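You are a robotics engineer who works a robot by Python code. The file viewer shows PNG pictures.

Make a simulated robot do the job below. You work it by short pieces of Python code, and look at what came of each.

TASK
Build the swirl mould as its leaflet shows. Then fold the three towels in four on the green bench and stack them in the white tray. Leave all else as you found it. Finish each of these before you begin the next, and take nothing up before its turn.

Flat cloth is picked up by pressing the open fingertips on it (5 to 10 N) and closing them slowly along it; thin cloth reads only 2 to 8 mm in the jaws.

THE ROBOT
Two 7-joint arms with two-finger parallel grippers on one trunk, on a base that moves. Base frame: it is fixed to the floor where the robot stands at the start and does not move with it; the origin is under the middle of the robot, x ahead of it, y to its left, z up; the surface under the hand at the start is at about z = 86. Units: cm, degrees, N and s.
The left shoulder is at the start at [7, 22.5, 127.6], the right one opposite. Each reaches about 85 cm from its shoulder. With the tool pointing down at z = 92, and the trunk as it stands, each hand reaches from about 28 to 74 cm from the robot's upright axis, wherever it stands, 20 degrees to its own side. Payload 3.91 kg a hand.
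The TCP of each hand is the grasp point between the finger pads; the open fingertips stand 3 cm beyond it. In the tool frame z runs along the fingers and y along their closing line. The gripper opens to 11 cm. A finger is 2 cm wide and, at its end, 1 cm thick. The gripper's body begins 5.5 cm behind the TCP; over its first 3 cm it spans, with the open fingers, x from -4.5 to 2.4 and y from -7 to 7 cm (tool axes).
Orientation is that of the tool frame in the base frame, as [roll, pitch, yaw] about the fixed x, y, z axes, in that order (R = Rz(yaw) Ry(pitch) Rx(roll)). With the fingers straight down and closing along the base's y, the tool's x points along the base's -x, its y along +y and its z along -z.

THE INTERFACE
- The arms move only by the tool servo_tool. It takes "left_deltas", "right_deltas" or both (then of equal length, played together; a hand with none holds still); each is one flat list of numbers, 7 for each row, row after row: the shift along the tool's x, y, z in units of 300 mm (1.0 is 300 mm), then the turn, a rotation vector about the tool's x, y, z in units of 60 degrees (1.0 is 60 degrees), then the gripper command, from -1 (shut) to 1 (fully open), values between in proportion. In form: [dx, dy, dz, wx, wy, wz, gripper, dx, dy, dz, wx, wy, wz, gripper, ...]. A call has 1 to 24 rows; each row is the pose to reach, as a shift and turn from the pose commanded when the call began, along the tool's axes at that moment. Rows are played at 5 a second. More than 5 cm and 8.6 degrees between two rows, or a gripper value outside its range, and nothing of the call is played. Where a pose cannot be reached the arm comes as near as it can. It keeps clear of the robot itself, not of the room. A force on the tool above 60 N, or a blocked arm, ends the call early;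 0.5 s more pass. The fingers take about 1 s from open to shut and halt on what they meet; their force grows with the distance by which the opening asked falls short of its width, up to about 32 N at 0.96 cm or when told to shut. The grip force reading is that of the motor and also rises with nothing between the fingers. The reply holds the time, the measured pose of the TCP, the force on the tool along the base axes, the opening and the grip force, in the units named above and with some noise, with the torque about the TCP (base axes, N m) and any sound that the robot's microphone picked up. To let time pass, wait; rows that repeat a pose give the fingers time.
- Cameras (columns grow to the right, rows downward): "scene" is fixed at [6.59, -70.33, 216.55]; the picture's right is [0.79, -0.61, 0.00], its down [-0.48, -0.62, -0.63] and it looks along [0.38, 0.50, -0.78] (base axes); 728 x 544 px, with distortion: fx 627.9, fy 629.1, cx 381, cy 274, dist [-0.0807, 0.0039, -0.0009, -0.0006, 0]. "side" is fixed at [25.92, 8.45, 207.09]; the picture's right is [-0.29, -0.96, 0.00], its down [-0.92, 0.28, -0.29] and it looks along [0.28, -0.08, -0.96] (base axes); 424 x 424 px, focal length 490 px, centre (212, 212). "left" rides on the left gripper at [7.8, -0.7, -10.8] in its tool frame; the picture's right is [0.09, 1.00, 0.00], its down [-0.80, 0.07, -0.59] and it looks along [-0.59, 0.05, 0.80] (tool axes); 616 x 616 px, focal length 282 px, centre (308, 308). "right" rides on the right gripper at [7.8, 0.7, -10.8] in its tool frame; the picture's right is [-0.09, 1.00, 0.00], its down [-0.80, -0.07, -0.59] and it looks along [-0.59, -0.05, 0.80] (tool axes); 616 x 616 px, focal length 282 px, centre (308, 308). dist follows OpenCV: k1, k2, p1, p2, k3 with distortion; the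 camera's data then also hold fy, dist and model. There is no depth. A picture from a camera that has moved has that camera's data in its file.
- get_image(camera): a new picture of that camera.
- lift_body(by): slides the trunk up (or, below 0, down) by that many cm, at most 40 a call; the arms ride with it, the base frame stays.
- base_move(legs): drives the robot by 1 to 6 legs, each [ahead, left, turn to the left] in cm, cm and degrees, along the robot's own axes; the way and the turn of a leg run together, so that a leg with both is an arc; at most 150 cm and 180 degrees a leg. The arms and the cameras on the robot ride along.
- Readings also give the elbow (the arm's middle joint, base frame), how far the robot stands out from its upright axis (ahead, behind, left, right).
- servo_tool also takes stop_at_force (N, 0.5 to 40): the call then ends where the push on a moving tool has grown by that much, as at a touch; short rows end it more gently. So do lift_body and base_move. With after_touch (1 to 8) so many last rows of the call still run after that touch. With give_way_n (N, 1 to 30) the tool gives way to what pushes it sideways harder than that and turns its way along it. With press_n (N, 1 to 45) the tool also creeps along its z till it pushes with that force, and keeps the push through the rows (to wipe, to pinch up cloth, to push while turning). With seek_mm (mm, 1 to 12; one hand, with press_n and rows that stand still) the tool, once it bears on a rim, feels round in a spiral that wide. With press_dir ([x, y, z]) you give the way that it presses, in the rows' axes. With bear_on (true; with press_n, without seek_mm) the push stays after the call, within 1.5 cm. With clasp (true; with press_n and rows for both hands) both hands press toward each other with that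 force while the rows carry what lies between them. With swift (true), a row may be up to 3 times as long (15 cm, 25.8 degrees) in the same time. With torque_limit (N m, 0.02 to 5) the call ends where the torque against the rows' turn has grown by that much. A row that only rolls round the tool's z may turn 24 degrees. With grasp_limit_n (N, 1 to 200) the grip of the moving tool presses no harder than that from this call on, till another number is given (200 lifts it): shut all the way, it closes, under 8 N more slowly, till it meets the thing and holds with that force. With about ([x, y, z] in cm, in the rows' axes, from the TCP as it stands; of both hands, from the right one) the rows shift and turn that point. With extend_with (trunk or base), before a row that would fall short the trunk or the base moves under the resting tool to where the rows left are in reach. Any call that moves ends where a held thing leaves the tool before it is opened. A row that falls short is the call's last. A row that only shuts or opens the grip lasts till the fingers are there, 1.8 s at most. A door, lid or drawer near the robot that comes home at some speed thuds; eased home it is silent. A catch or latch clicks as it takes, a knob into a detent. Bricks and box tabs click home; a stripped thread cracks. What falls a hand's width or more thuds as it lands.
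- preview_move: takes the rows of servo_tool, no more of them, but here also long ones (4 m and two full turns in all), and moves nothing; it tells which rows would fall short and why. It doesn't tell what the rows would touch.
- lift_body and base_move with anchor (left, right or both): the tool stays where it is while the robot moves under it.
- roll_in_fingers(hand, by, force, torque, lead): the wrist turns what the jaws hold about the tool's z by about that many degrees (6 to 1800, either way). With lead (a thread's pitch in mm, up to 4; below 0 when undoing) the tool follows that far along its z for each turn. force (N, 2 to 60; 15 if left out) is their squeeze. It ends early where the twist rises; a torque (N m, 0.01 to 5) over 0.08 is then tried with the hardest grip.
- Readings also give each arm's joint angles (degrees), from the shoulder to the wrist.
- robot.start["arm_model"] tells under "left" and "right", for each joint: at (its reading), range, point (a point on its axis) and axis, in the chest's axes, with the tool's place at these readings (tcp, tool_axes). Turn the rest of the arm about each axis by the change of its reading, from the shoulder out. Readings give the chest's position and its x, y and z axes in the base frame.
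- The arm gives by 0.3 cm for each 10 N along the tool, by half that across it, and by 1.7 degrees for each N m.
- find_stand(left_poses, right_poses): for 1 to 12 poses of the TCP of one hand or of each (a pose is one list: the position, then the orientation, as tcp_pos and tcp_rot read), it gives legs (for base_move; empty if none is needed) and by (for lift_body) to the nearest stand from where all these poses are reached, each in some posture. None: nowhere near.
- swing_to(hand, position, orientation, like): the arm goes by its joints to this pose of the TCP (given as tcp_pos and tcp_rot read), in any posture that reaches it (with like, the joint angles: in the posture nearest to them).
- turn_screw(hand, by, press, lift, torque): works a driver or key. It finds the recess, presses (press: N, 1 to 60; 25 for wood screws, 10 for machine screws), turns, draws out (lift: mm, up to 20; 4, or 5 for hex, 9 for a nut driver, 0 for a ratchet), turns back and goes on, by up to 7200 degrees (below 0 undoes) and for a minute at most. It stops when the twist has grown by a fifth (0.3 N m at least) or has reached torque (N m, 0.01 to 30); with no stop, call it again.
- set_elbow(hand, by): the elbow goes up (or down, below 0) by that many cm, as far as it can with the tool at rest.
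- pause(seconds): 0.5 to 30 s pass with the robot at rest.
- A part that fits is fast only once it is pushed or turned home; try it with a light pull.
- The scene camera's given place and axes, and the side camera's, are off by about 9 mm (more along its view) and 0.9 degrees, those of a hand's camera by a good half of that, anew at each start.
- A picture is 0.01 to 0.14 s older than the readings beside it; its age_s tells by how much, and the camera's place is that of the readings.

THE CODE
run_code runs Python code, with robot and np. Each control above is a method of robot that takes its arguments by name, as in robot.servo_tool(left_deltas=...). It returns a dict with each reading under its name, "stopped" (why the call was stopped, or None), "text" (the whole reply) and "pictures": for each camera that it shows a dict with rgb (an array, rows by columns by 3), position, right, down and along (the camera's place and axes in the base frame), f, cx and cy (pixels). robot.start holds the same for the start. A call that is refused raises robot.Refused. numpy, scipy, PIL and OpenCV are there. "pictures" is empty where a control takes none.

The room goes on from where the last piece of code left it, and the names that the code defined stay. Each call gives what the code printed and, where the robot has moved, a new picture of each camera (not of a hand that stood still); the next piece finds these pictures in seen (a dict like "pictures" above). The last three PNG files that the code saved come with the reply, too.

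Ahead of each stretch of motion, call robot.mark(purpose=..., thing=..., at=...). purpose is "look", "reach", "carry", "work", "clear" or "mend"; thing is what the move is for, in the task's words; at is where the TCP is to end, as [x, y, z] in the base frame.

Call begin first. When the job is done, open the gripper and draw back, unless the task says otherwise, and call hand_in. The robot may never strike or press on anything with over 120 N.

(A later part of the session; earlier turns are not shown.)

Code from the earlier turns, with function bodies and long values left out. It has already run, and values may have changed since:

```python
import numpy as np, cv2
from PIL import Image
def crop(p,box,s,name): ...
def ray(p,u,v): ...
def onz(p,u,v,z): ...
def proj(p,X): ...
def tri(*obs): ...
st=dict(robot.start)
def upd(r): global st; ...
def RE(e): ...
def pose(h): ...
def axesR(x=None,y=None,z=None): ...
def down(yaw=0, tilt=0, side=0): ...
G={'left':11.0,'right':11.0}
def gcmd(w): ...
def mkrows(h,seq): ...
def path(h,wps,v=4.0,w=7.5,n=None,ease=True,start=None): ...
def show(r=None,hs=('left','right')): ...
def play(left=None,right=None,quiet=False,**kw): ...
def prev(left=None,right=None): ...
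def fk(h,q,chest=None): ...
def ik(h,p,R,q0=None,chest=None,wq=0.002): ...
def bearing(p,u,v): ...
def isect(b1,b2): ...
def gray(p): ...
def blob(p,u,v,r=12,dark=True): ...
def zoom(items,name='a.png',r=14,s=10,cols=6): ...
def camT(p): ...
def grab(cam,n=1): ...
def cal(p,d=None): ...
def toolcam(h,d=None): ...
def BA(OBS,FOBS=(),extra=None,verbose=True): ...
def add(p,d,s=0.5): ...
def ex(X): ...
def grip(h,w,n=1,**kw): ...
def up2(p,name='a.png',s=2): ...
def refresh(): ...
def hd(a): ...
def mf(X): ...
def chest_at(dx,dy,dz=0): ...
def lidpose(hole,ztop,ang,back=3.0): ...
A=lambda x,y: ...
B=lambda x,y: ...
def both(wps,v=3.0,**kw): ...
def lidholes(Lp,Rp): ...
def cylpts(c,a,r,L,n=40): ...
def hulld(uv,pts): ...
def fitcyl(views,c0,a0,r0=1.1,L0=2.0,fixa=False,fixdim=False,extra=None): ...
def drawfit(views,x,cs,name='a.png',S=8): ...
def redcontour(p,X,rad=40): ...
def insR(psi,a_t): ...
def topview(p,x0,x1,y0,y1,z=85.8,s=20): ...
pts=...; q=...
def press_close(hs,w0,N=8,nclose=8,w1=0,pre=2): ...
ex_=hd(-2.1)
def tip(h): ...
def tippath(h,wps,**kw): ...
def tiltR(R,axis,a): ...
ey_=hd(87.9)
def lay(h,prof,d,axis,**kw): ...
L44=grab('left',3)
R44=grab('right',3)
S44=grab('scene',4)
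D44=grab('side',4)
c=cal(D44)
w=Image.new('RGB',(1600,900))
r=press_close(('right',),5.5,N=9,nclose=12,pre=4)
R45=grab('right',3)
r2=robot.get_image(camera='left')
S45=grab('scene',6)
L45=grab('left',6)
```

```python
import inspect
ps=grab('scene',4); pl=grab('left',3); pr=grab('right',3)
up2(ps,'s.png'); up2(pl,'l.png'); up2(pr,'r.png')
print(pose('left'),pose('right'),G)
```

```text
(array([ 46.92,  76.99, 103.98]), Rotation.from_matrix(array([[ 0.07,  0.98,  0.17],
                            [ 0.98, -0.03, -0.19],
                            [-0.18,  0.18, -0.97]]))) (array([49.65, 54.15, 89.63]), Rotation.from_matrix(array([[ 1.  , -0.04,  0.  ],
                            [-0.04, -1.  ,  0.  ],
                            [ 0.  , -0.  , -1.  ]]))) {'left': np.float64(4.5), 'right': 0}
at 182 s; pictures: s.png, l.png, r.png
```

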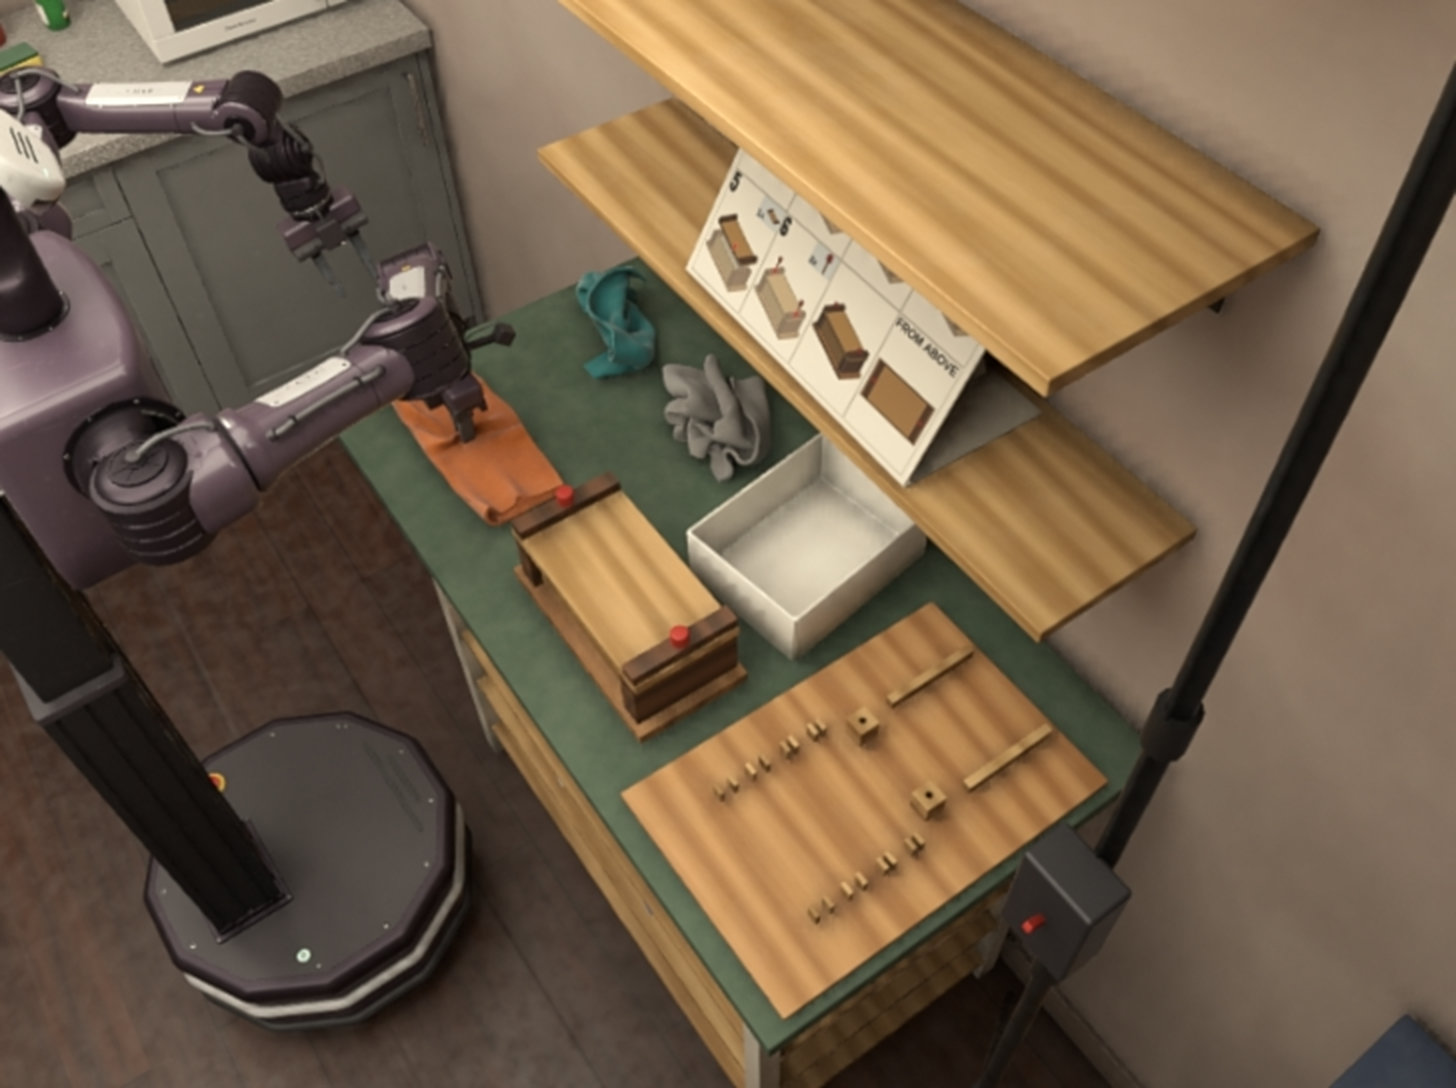

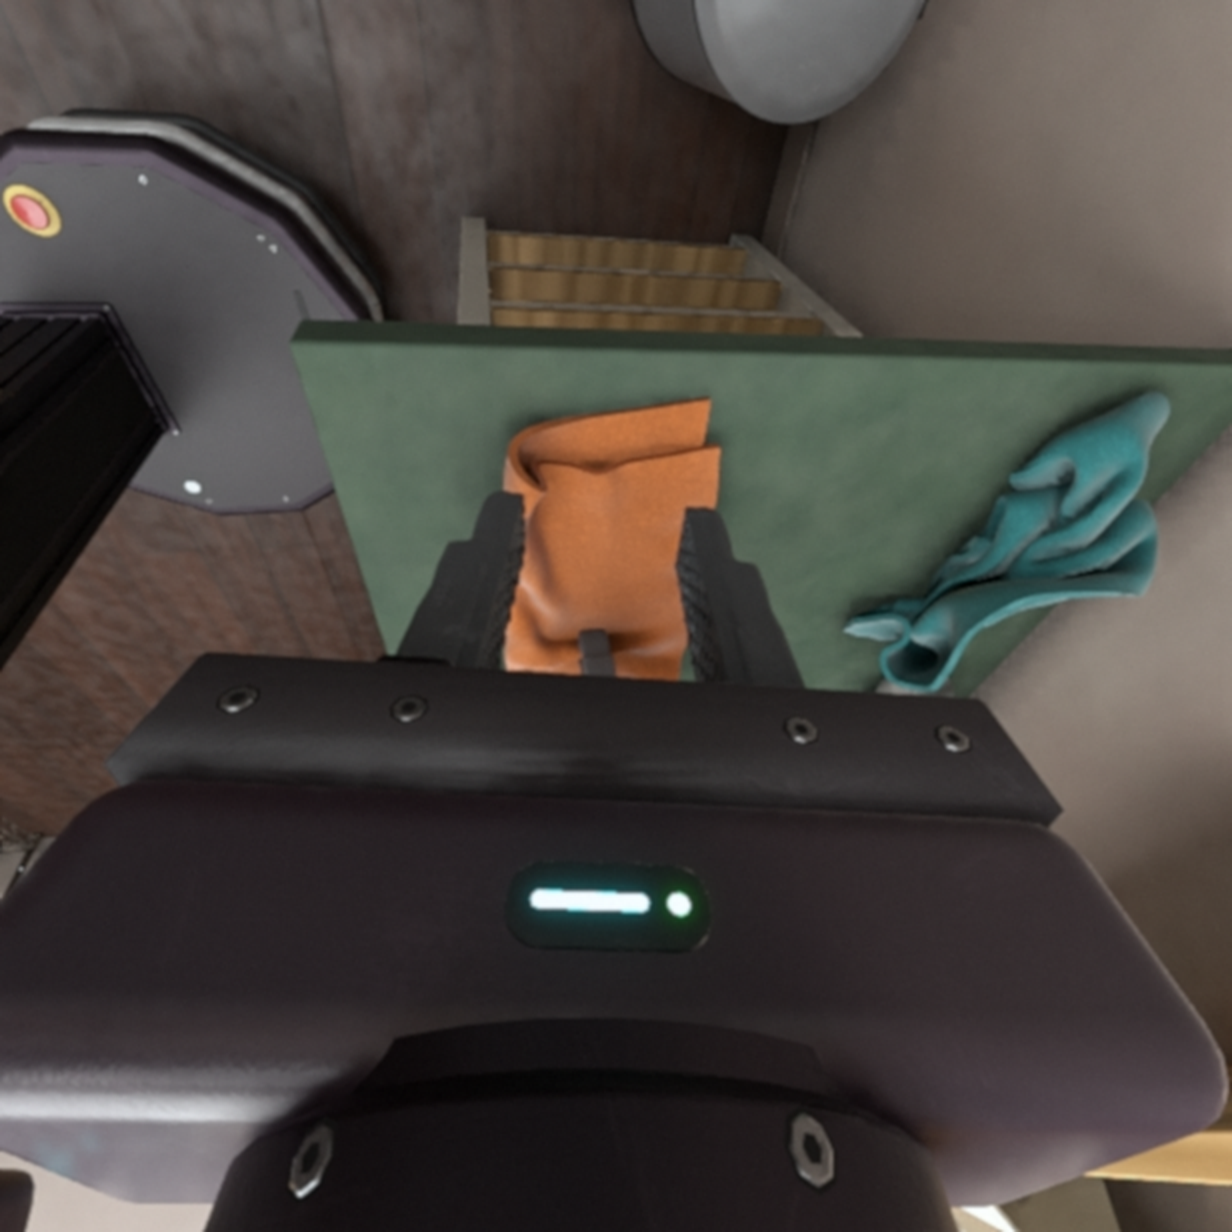

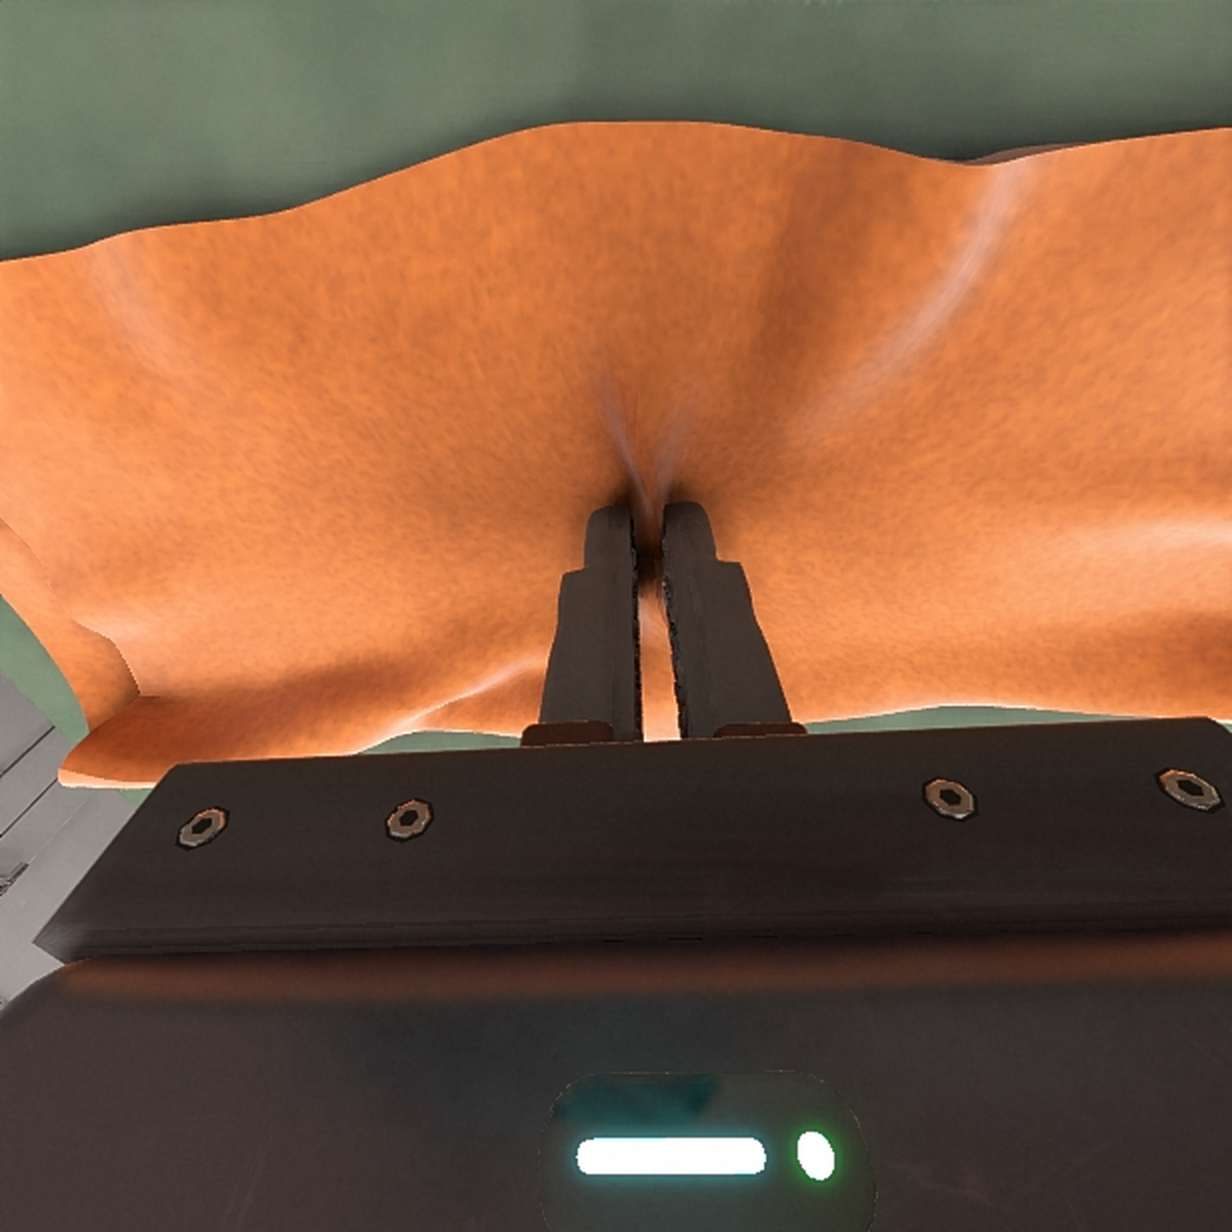

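```python
robot.mark(purpose="mend",thing="orange towel",at=[49.65,54.15,89.6])
rows=[]
for w in np.linspace(0.9,5.8,9): rows+=[0,0,0,0,0,0,gcmd(w)]
rows+=[0,0,0,0,0,0,gcmd(5.8)]
r=upd(robot.servo_tool(right_deltas=rows,press_n=7)); G['right']=5.8; show(r,['right'])
ps=grab('scene',4); pl=grab('left',3); pr=grab('right',3)
crop(ps,(160,130,330,290),6,'s.png'); crop(pl,(220,170,400,350),6,'l.png'); up2(pr,'r.png')
```

```text
right p [49.64, 54.14, 89.65] rot [-179.9, -0.2, -2.1] F [-1.0, -1.6, 7.2] T [0.09, 0.0, -0.13] w 5.73 gf 0.1 J [90.6, -4.9, -115.2, 69.2, -66.1, 9.0, -12.3] el [37.81, 29.8, 127.2]
  | left_mean force: [0.2, -0.67, 2.86]
  | right_mean force: [-1.11, -0.3, 7.34]
  | right joints allow a turn about the tool's z of: [190.0, -180.0]
at 186 s; pictures: scene, right, side, s.png, l.png, r.png
```

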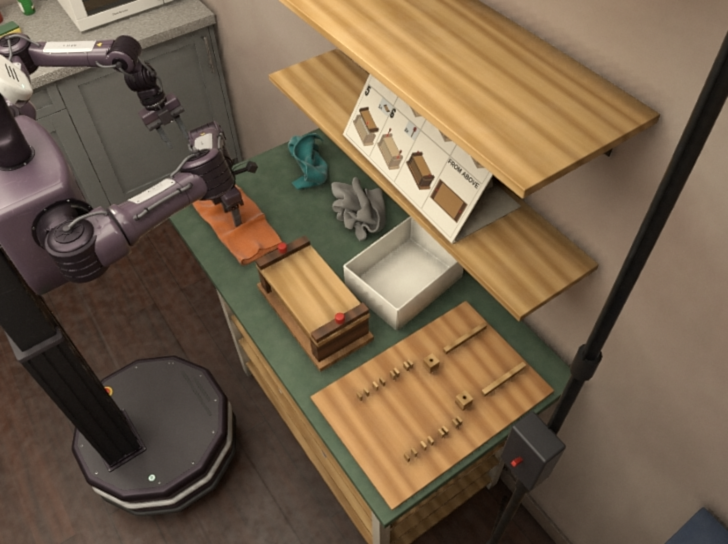

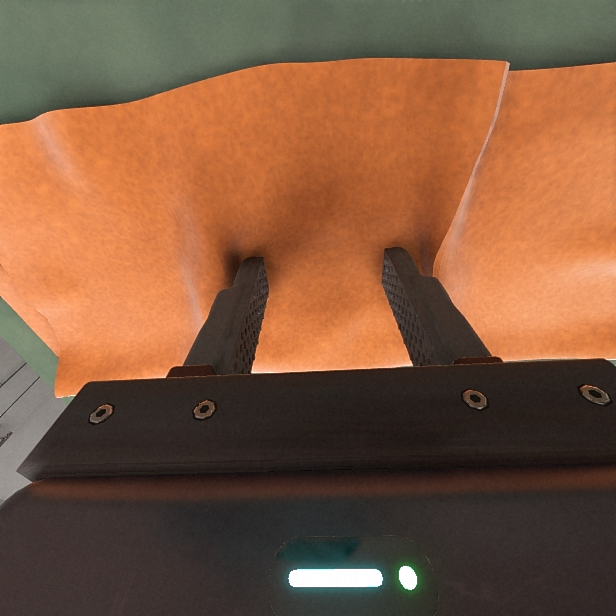

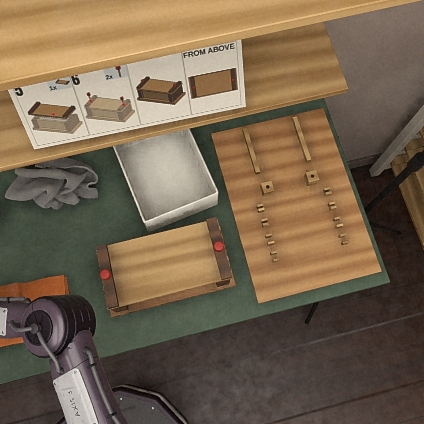

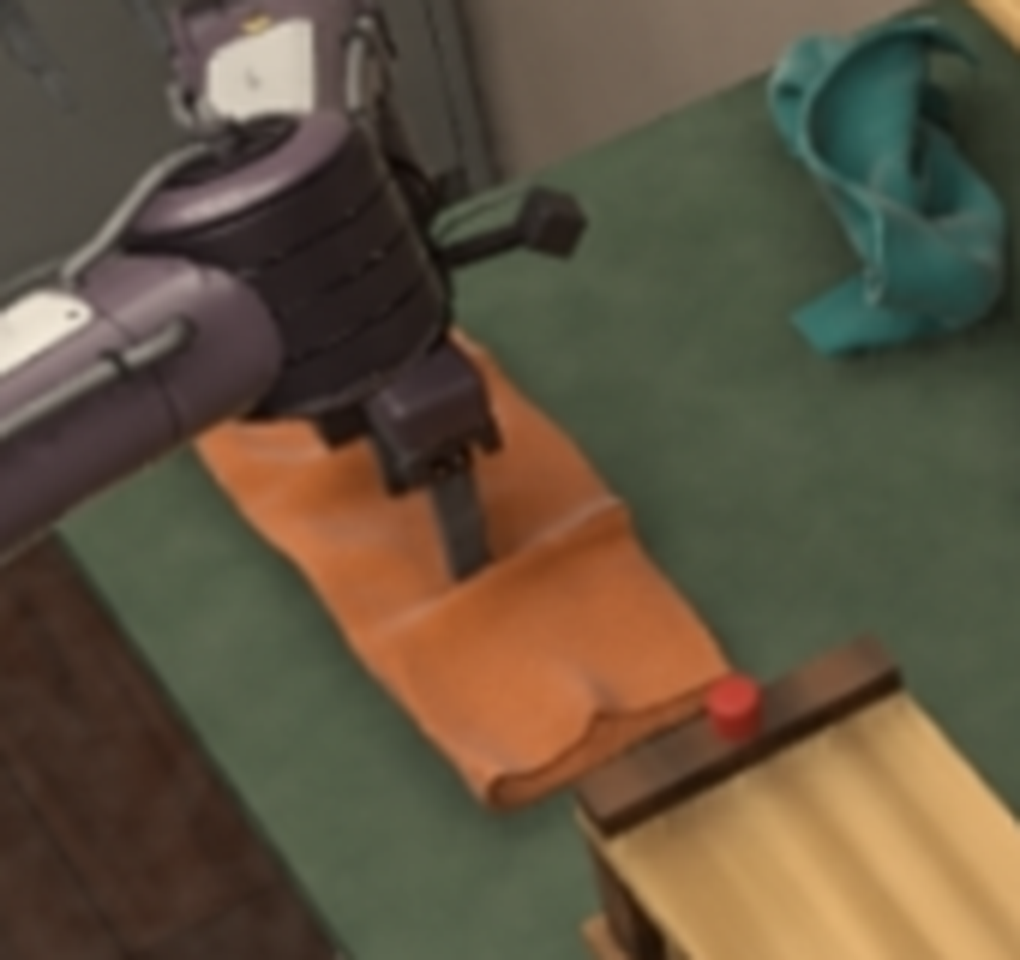

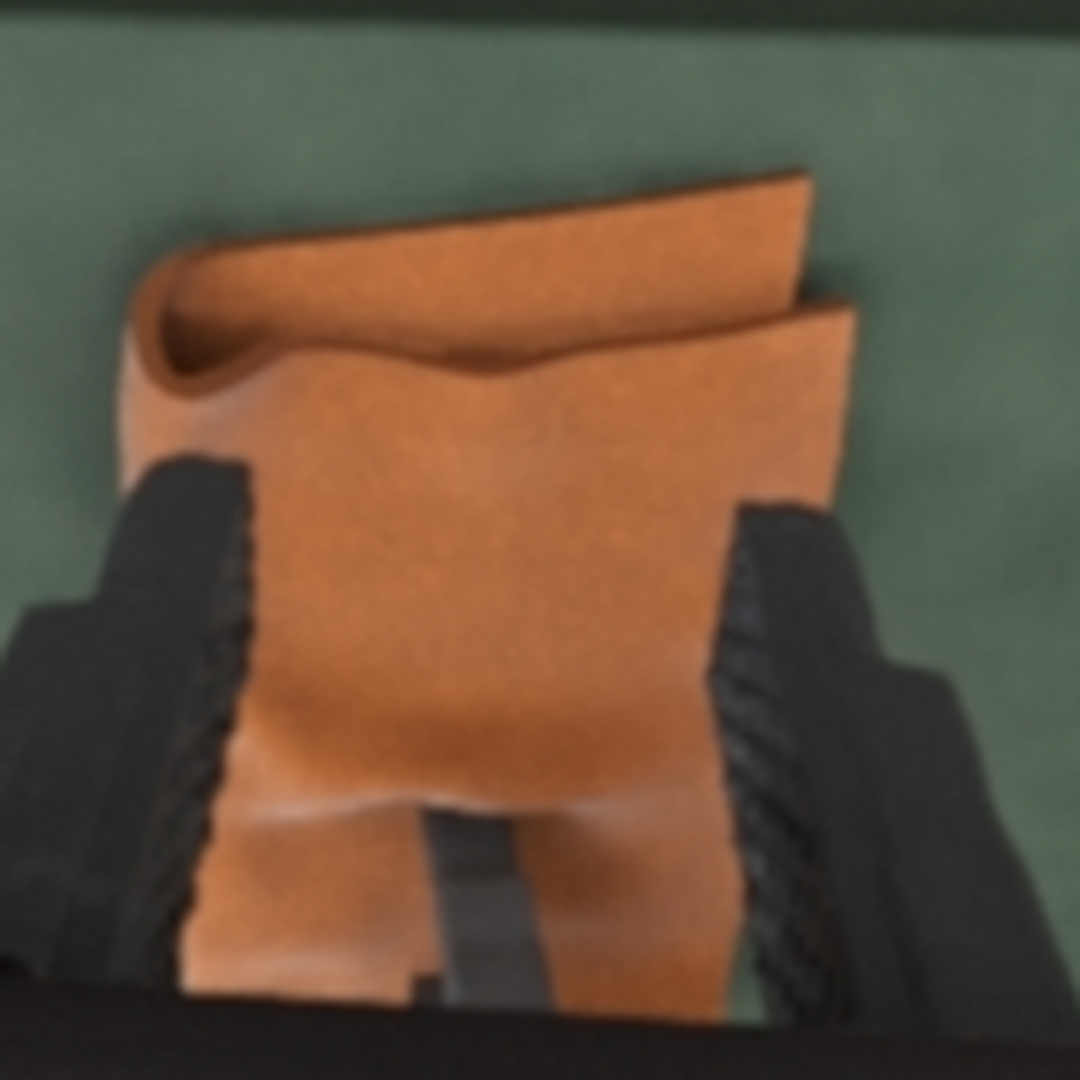

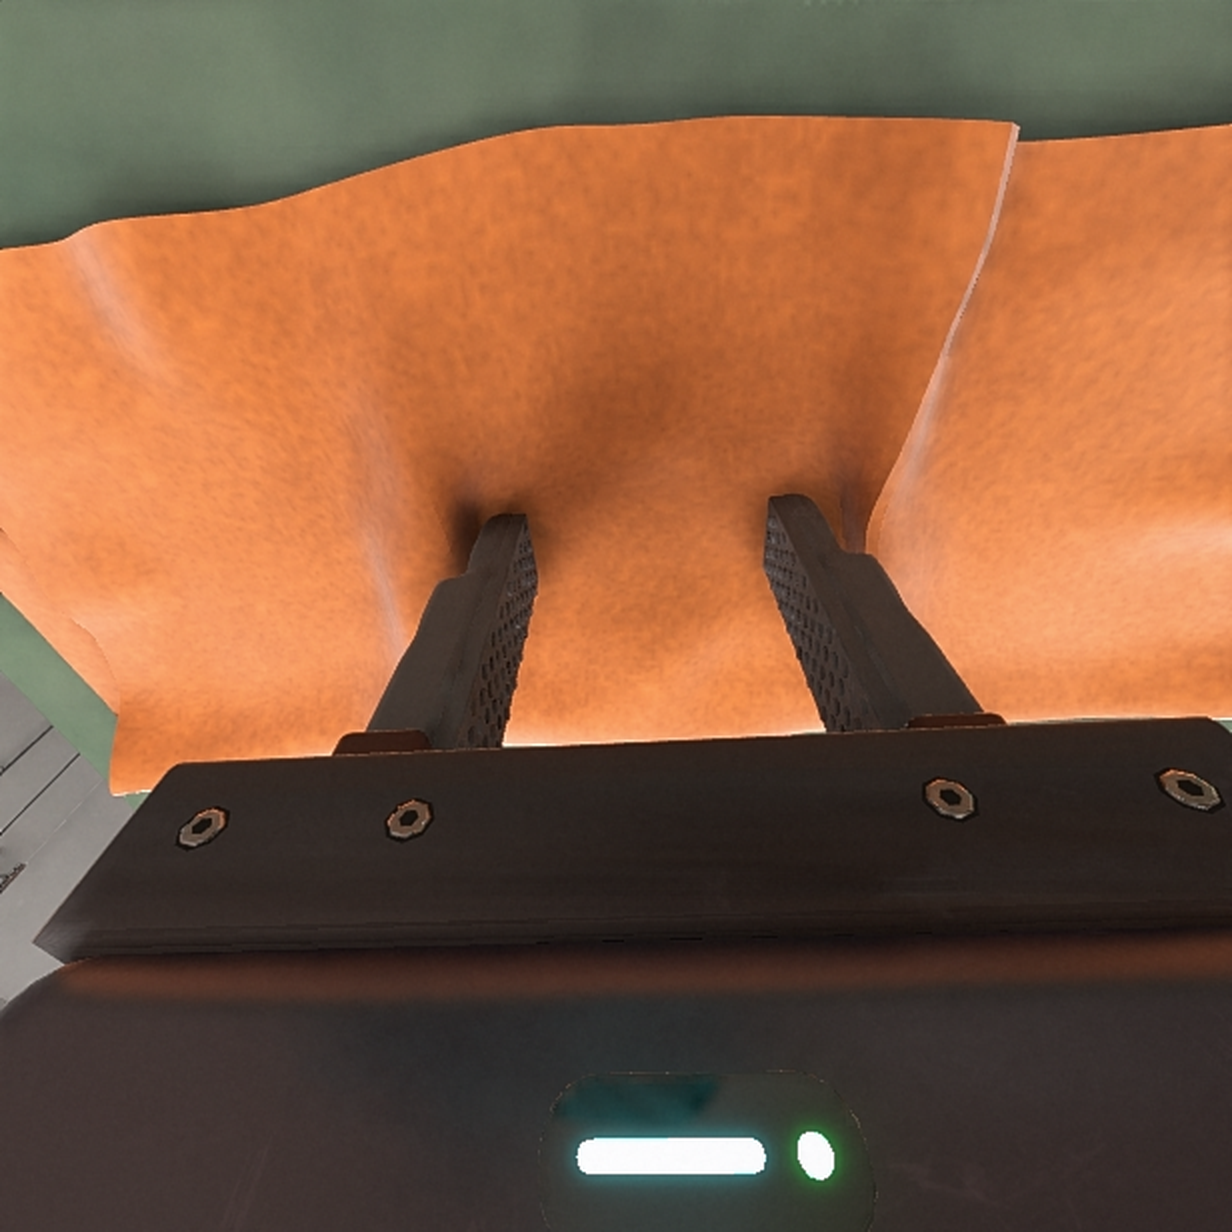

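```python
pd=grab('side',4)
A=topview(ps,38,62,30,78,z=86.5,s=22); B=topview(pl,38,62,54,78,z=86.5,s=30); C=topview(pd,38,62,28,54,z=86.5,s=30)
A.save('a.png'); B.save('b.png'); C.save('c.png')
```

```text
at 186 s; pictures: a.png, b.png, c.png
```

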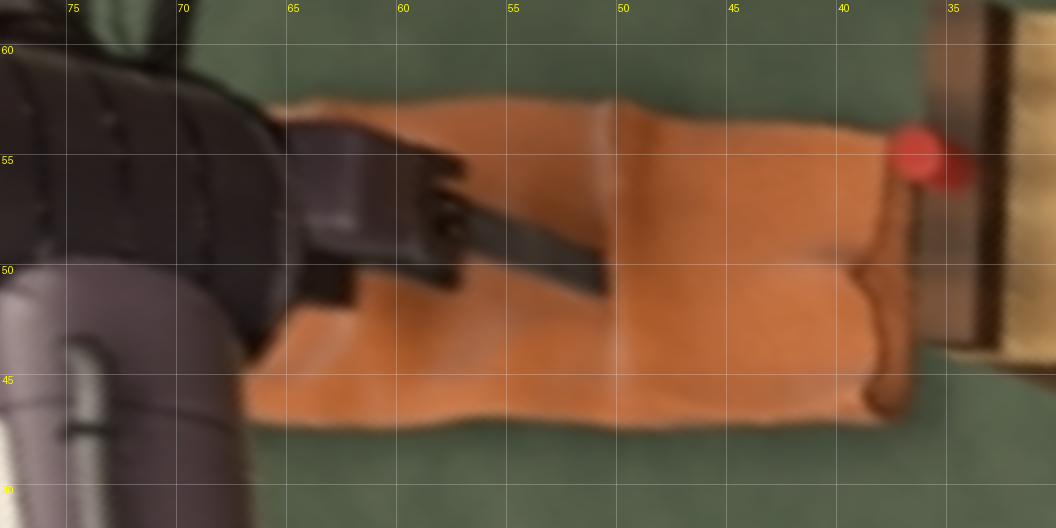

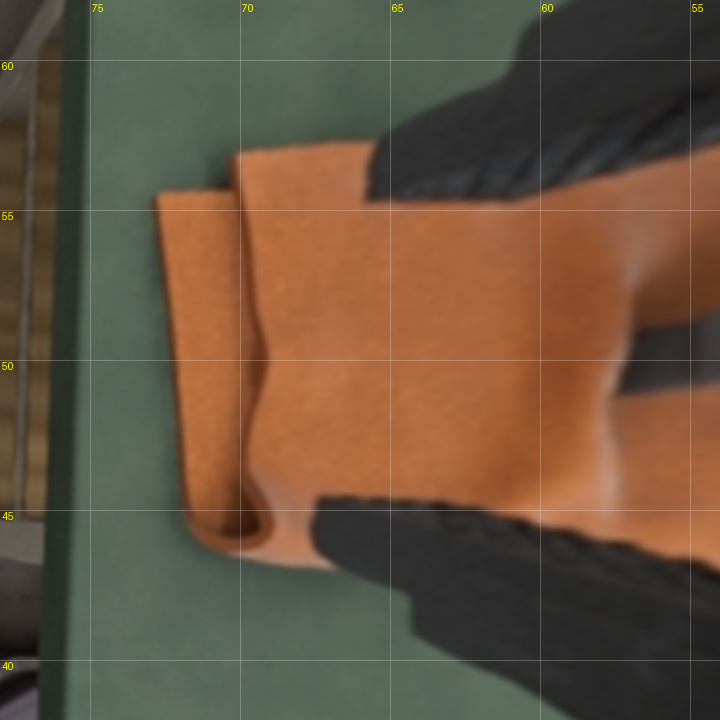

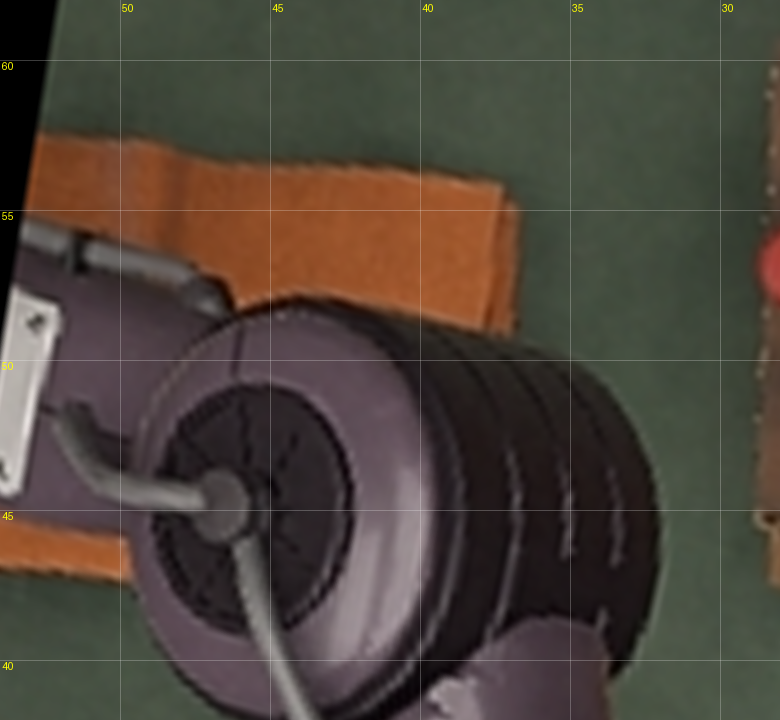

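```python
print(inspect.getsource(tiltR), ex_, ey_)
def tcp_of(t,R): return np.array(t,float)-3*R.as_matrix()[:,2]
Rl0=down(-178)
Rl=tiltR(Rl0,ex_,-3); print(Rl.as_matrix().round(2))
pr0,Rr0=pose('right')
sr=path('right',[(pr0+[0,0,4],None,None),(pr0+[0.5,-12,15.5],down(163),5),((51,17,109),down(135),4.5)],v=4.2)
pl0,Rl_=pose('left')
sl=path('left',[((48.5,74,101),down(-135,4),5.2),(tcp_of((50.3,68.4,88.6),Rl),Rl,5.8)],n=len(sr)+1)
print(len(sl),len(sr))
prev(left=sl,right=sr)
# later flip end reach
q,err,pts=ik('left',np.array([49.5,37.5,91.]),down(-180),np.array(st['left_joint angles']),chest_at(0,0,0)); print(q,err,pts[3],pts[4])
```

```text
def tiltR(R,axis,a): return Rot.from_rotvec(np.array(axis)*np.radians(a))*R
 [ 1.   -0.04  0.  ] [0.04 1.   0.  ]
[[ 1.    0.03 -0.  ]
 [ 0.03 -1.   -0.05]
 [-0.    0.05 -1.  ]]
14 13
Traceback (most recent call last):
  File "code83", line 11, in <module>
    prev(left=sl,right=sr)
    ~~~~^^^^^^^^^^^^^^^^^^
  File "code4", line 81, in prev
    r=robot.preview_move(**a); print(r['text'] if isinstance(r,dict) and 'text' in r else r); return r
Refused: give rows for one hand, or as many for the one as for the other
at 186 s; pictures: none, as the robot has not moved
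```

```python
def pad(sl,sr):
    N=max(len(sl),len(sr)); return list(sl)+[sl[-1]]*(N-len(sl)), list(sr)+[sr[-1]]*(N-len(sr))
sl,sr=pad(sl,sr)
prev(left=sl,right=sr)
q,err,pts=ik('left',np.array([49.5,37.5,91.]),down(-180),np.array(st['left_joint angles']),chest_at(0,0,0)); print(q,err,pts[3],pts[4])
for a,b in zip(sl,sr): print(a[0].round(1),b[0].round(1))
```

```text
every row is in reach
[  95.7  -16.5 -124.1   61.3  -60.3   21.3   -7.9] 0.0 [ 36.5  60.7 129.4] [ 46.8  37.1 117. ]
[ 47.1  76.8 103.9] [49.6 54.1 91.9]
[ 47.3  76.5 103.7] [49.7 53.7 95.8]
[ 47.5  76.1 103.4] [49.8 51.4 99.1]
[ 47.8  75.6 102.9] [ 49.9  48.4 101.8]
[ 48.   75.1 102.3] [ 50.   45.  103.9]
[ 48.3  74.5 101.6] [ 50.2  41.2 105.4]
[ 48.5  73.9 100.9] [ 50.3  37.3 106.5]
[ 48.8  73.2 100. ] [ 50.5  33.4 107.4]
[49.1 72.5 98.7] [ 50.6  29.4 108.1]
[49.4 71.6 97.3] [ 50.7  25.4 108.6]
[49.7 70.7 95.6] [ 50.9  21.4 108.9]
[50.  69.7 93.8] [ 51.   18.4 109. ]
[50.2 68.9 92.3] [ 51.  17. 109.]
[50.3 68.6 91.6] [ 51.  17. 109.]
at 186 s; pictures: scene, side
```

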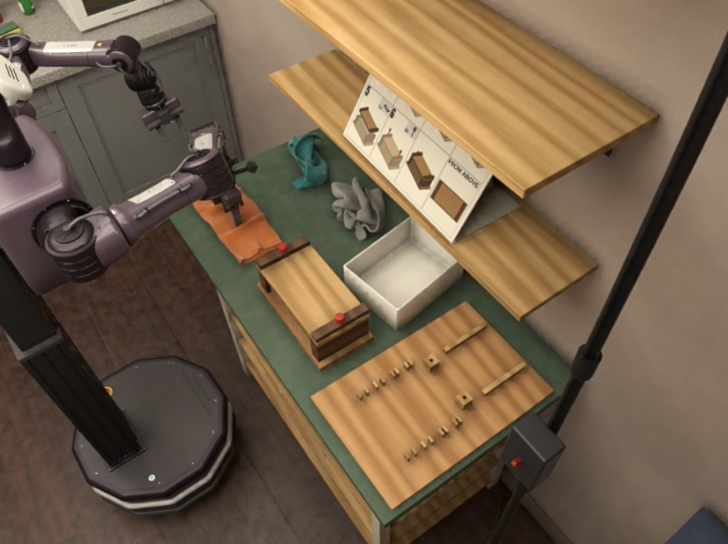

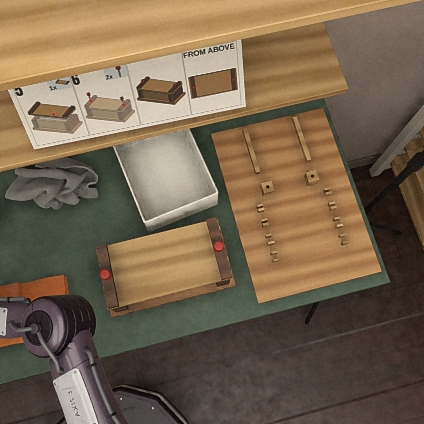

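```python
robot.mark(purpose="reach",thing="orange towel, left end",at=[50.3,68.4,89.5])
r=play(left=sl,right=sr)
pl=grab('left',3); pr=grab('right',3)
topview(pl,40,60,56,78,z=86.5,s=40).save('a.png')
up2(pl,'l.png'); crop(pr,(60,100,420,380),3,'r.png')
```

```text
left p [50.35, 68.61, 91.61] rot [177.3, 0.3, 1.9] F [0.4, 1.1, 1.1] T [-0.12, 0.09, 0.03] w 5.71 gf 0.1 J [100.9, 40.0, -123.8, 96.5, -60.3, 6.9, -32.2] el [32.3, 88.5, 131.2]
right p [51.02, 16.94, 108.63] rot [-179.9, 0.2, -44.6] F [-1.5, -0.3, -0.7] T [-0.03, -0.21, -0.06] w 4.53 gf 0.0 J [127.8, 49.7, -129.0, 97.2, -78.4, 22.1, -4.2] el [25.0, 3.6, 139.3]
  | left joints allow a turn about the tool's z of: [150.0, -210.0]
  | right joints allow a turn about the tool's z of: [170.0, -170.0]
at 190 s; pictures: scene, right, left, side, a.png, l.png, r.png
```

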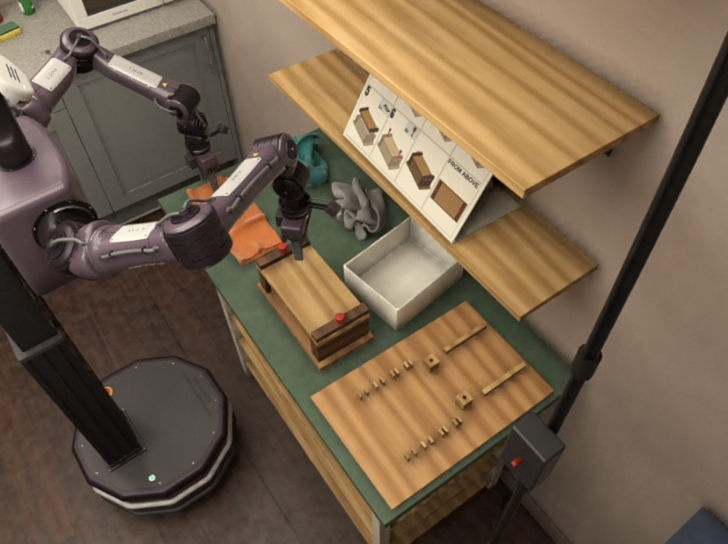

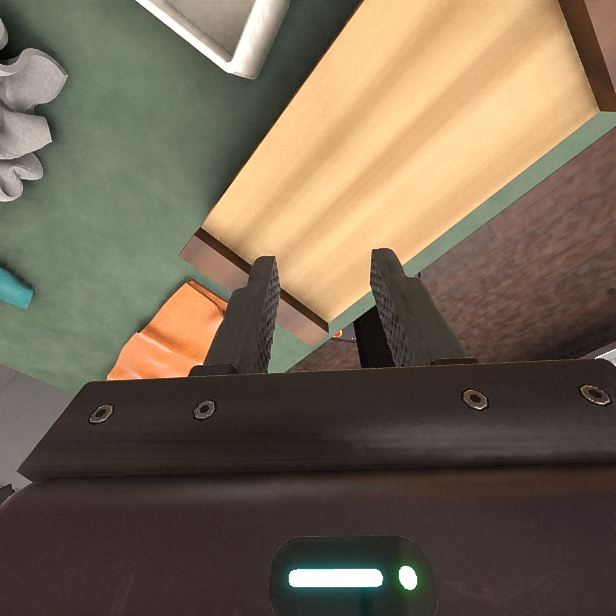

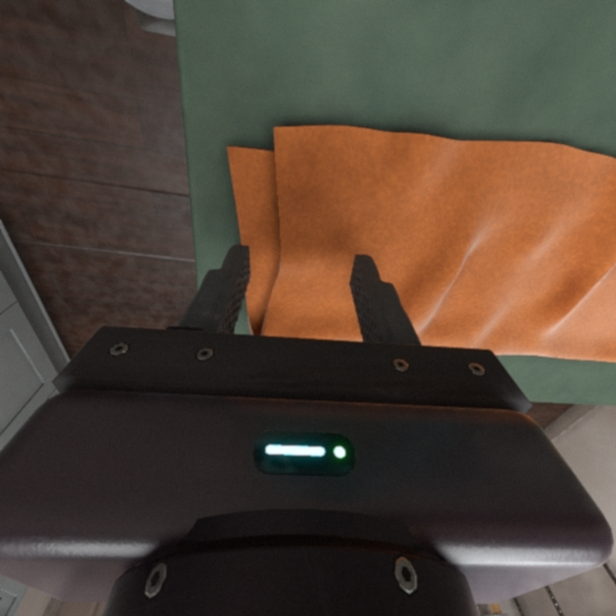

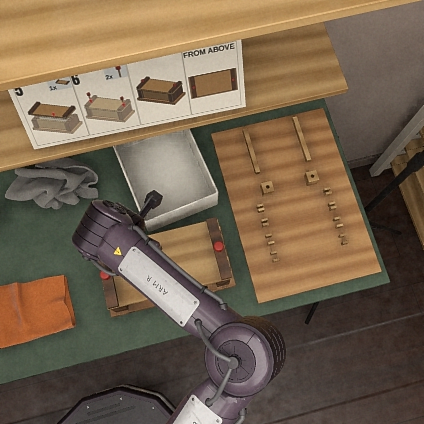

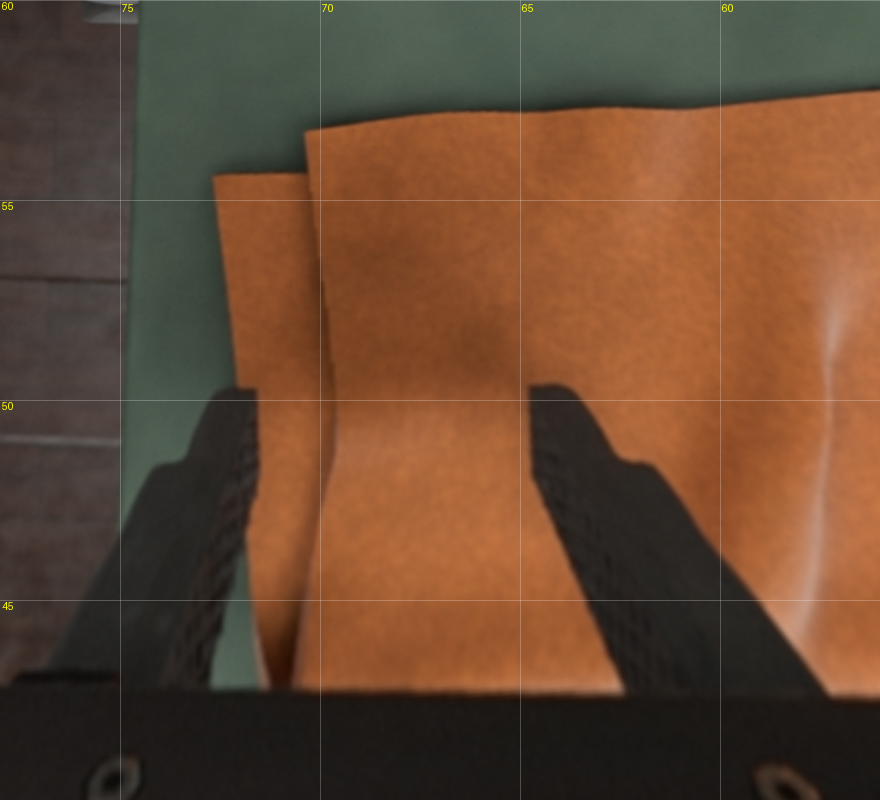

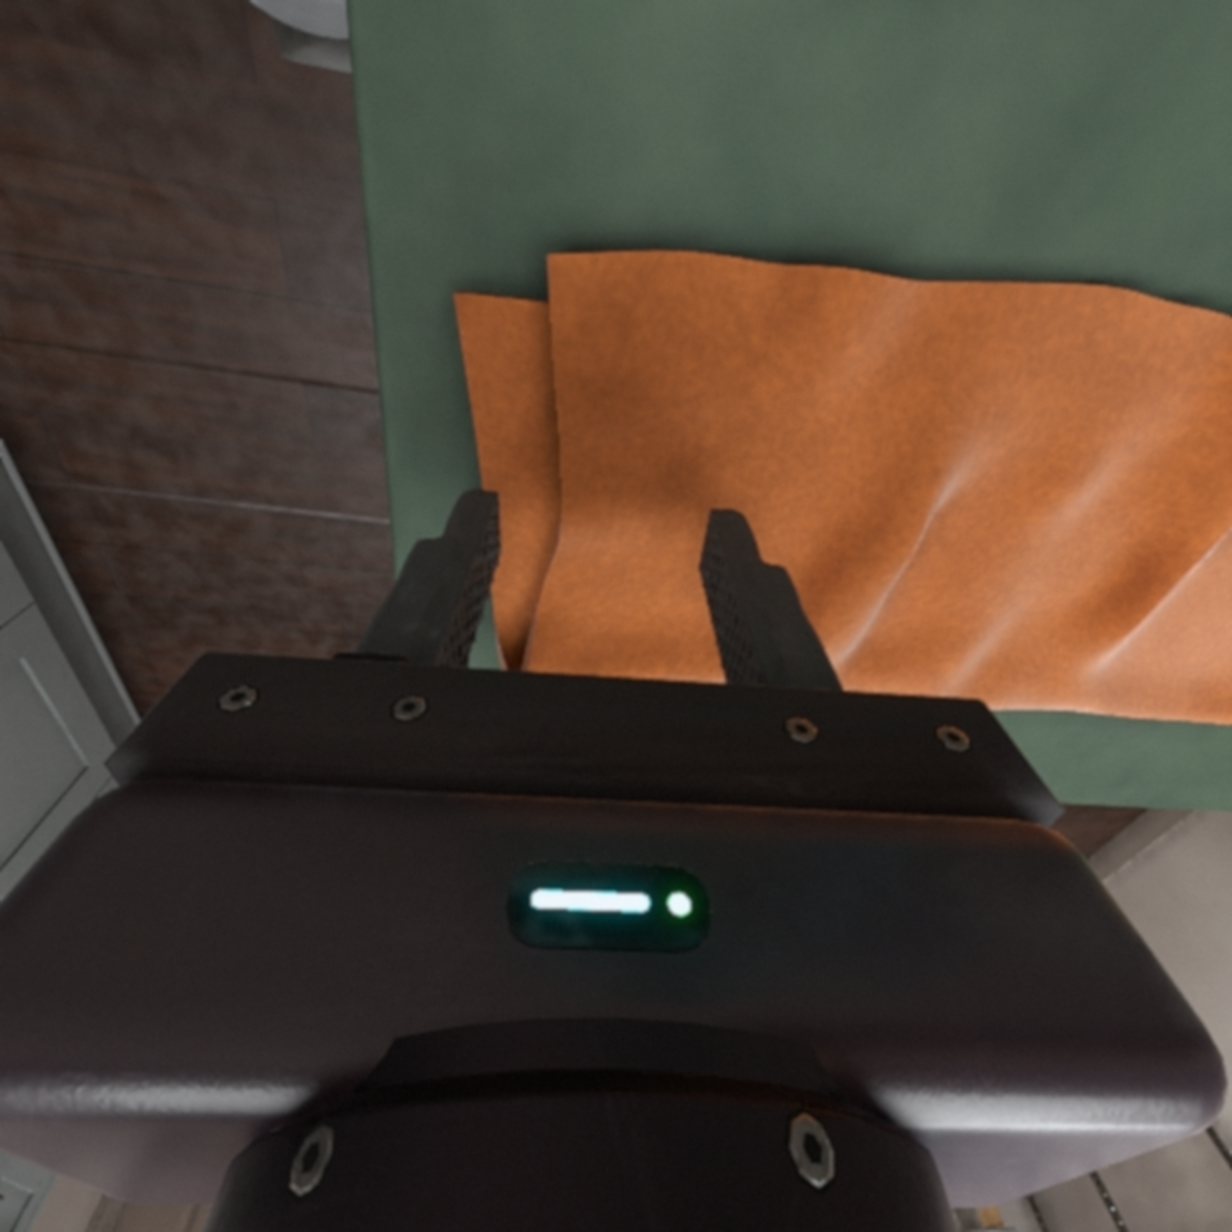

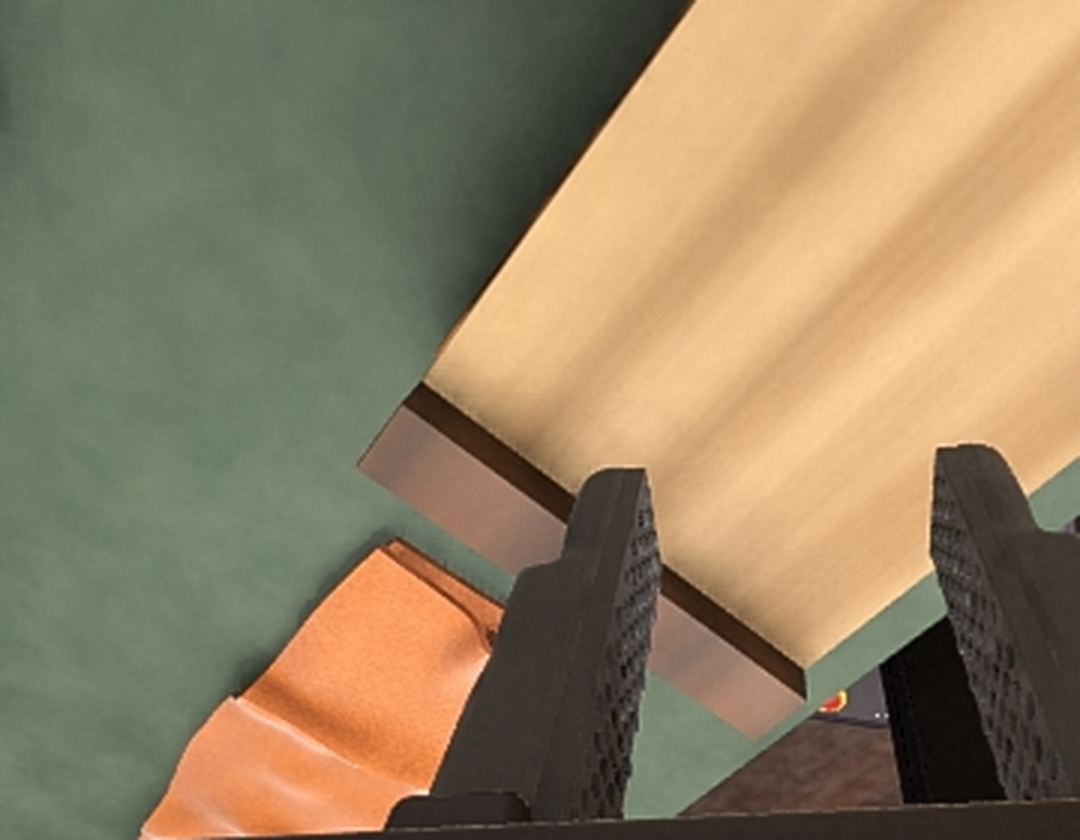

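```python
def pinch_seq(h,Rv,axis,sgn,w0,dz=0.35,n=10,shift=(0,0,0),pre=2,thmax=11):
    """rows about the tip centre; tilt keeps the outer finger dz lower than the inner one"""
    t0=tip(h); seq=[]
    ws=[w0]*pre+list(np.linspace(w0,0.8,n+1)[1:])+[0,0]
    for w in ws:
        we=max(w,1.0); th=min(thmax,np.degrees(np.arcsin(dz/(min(we+0.6,w0)+1))))
        R=tiltR(Rv,axis,sgn*th); f=(w0-we)/(w0-1.0)
        seq.append((tcp_of(t0+np.array(shift)*f,R),R,w))
    return seq
s=tippath('left',[((50.3,68.25,86.85),Rl,5.8)],v=1.2)
r=play(left=s)
robot.mark(purpose="work",thing="orange towel, left end",at=[50.3,68.4,89.5])
s=pinch_seq('left',Rl0,ex_,-1,5.8,dz=0.37,shift=(0,-0.1,0))
r=play(left=s,press_n=8)
print(tip('left'))
pl=grab('left',3); crop(pl,(150,80,480,360),3.5,'l.png')
```

```text
left p [50.33, 68.39, 89.85] rot [177.0, 0.0, 1.9] F [-0.4, 1.1, 1.2] T [-0.09, -0.06, 0.24] w 5.71 gf 0.1 J [98.6, 39.4, -124.1, 95.4, -58.2, 5.5, -32.5] el [32.6, 88.2, 130.2]
  | left joints allow a turn about the tool's z of: [150.0, -210.0]
left p [50.4, 68.37, 89.41] rot [171.2, 0.5, 1.8] F [-0.4, 0.5, 10.3] T [0.05, -0.16, -0.05] w 0.85 gf 26.8 J [97.0, 43.0, -123.3, 94.7, -54.2, 8.3, -36.1] el [31.5, 89.7, 129.4]
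  | left_mean force: [0.2, -1.36, 7.95]
  | right_mean force: [-1.59, -0.6, -0.56]
  | left joints allow a turn about the tool's z of: [140.0, -220.0]
[50.39 67.91 86.45]
at 195 s; pictures: scene, left, side, l.png
```

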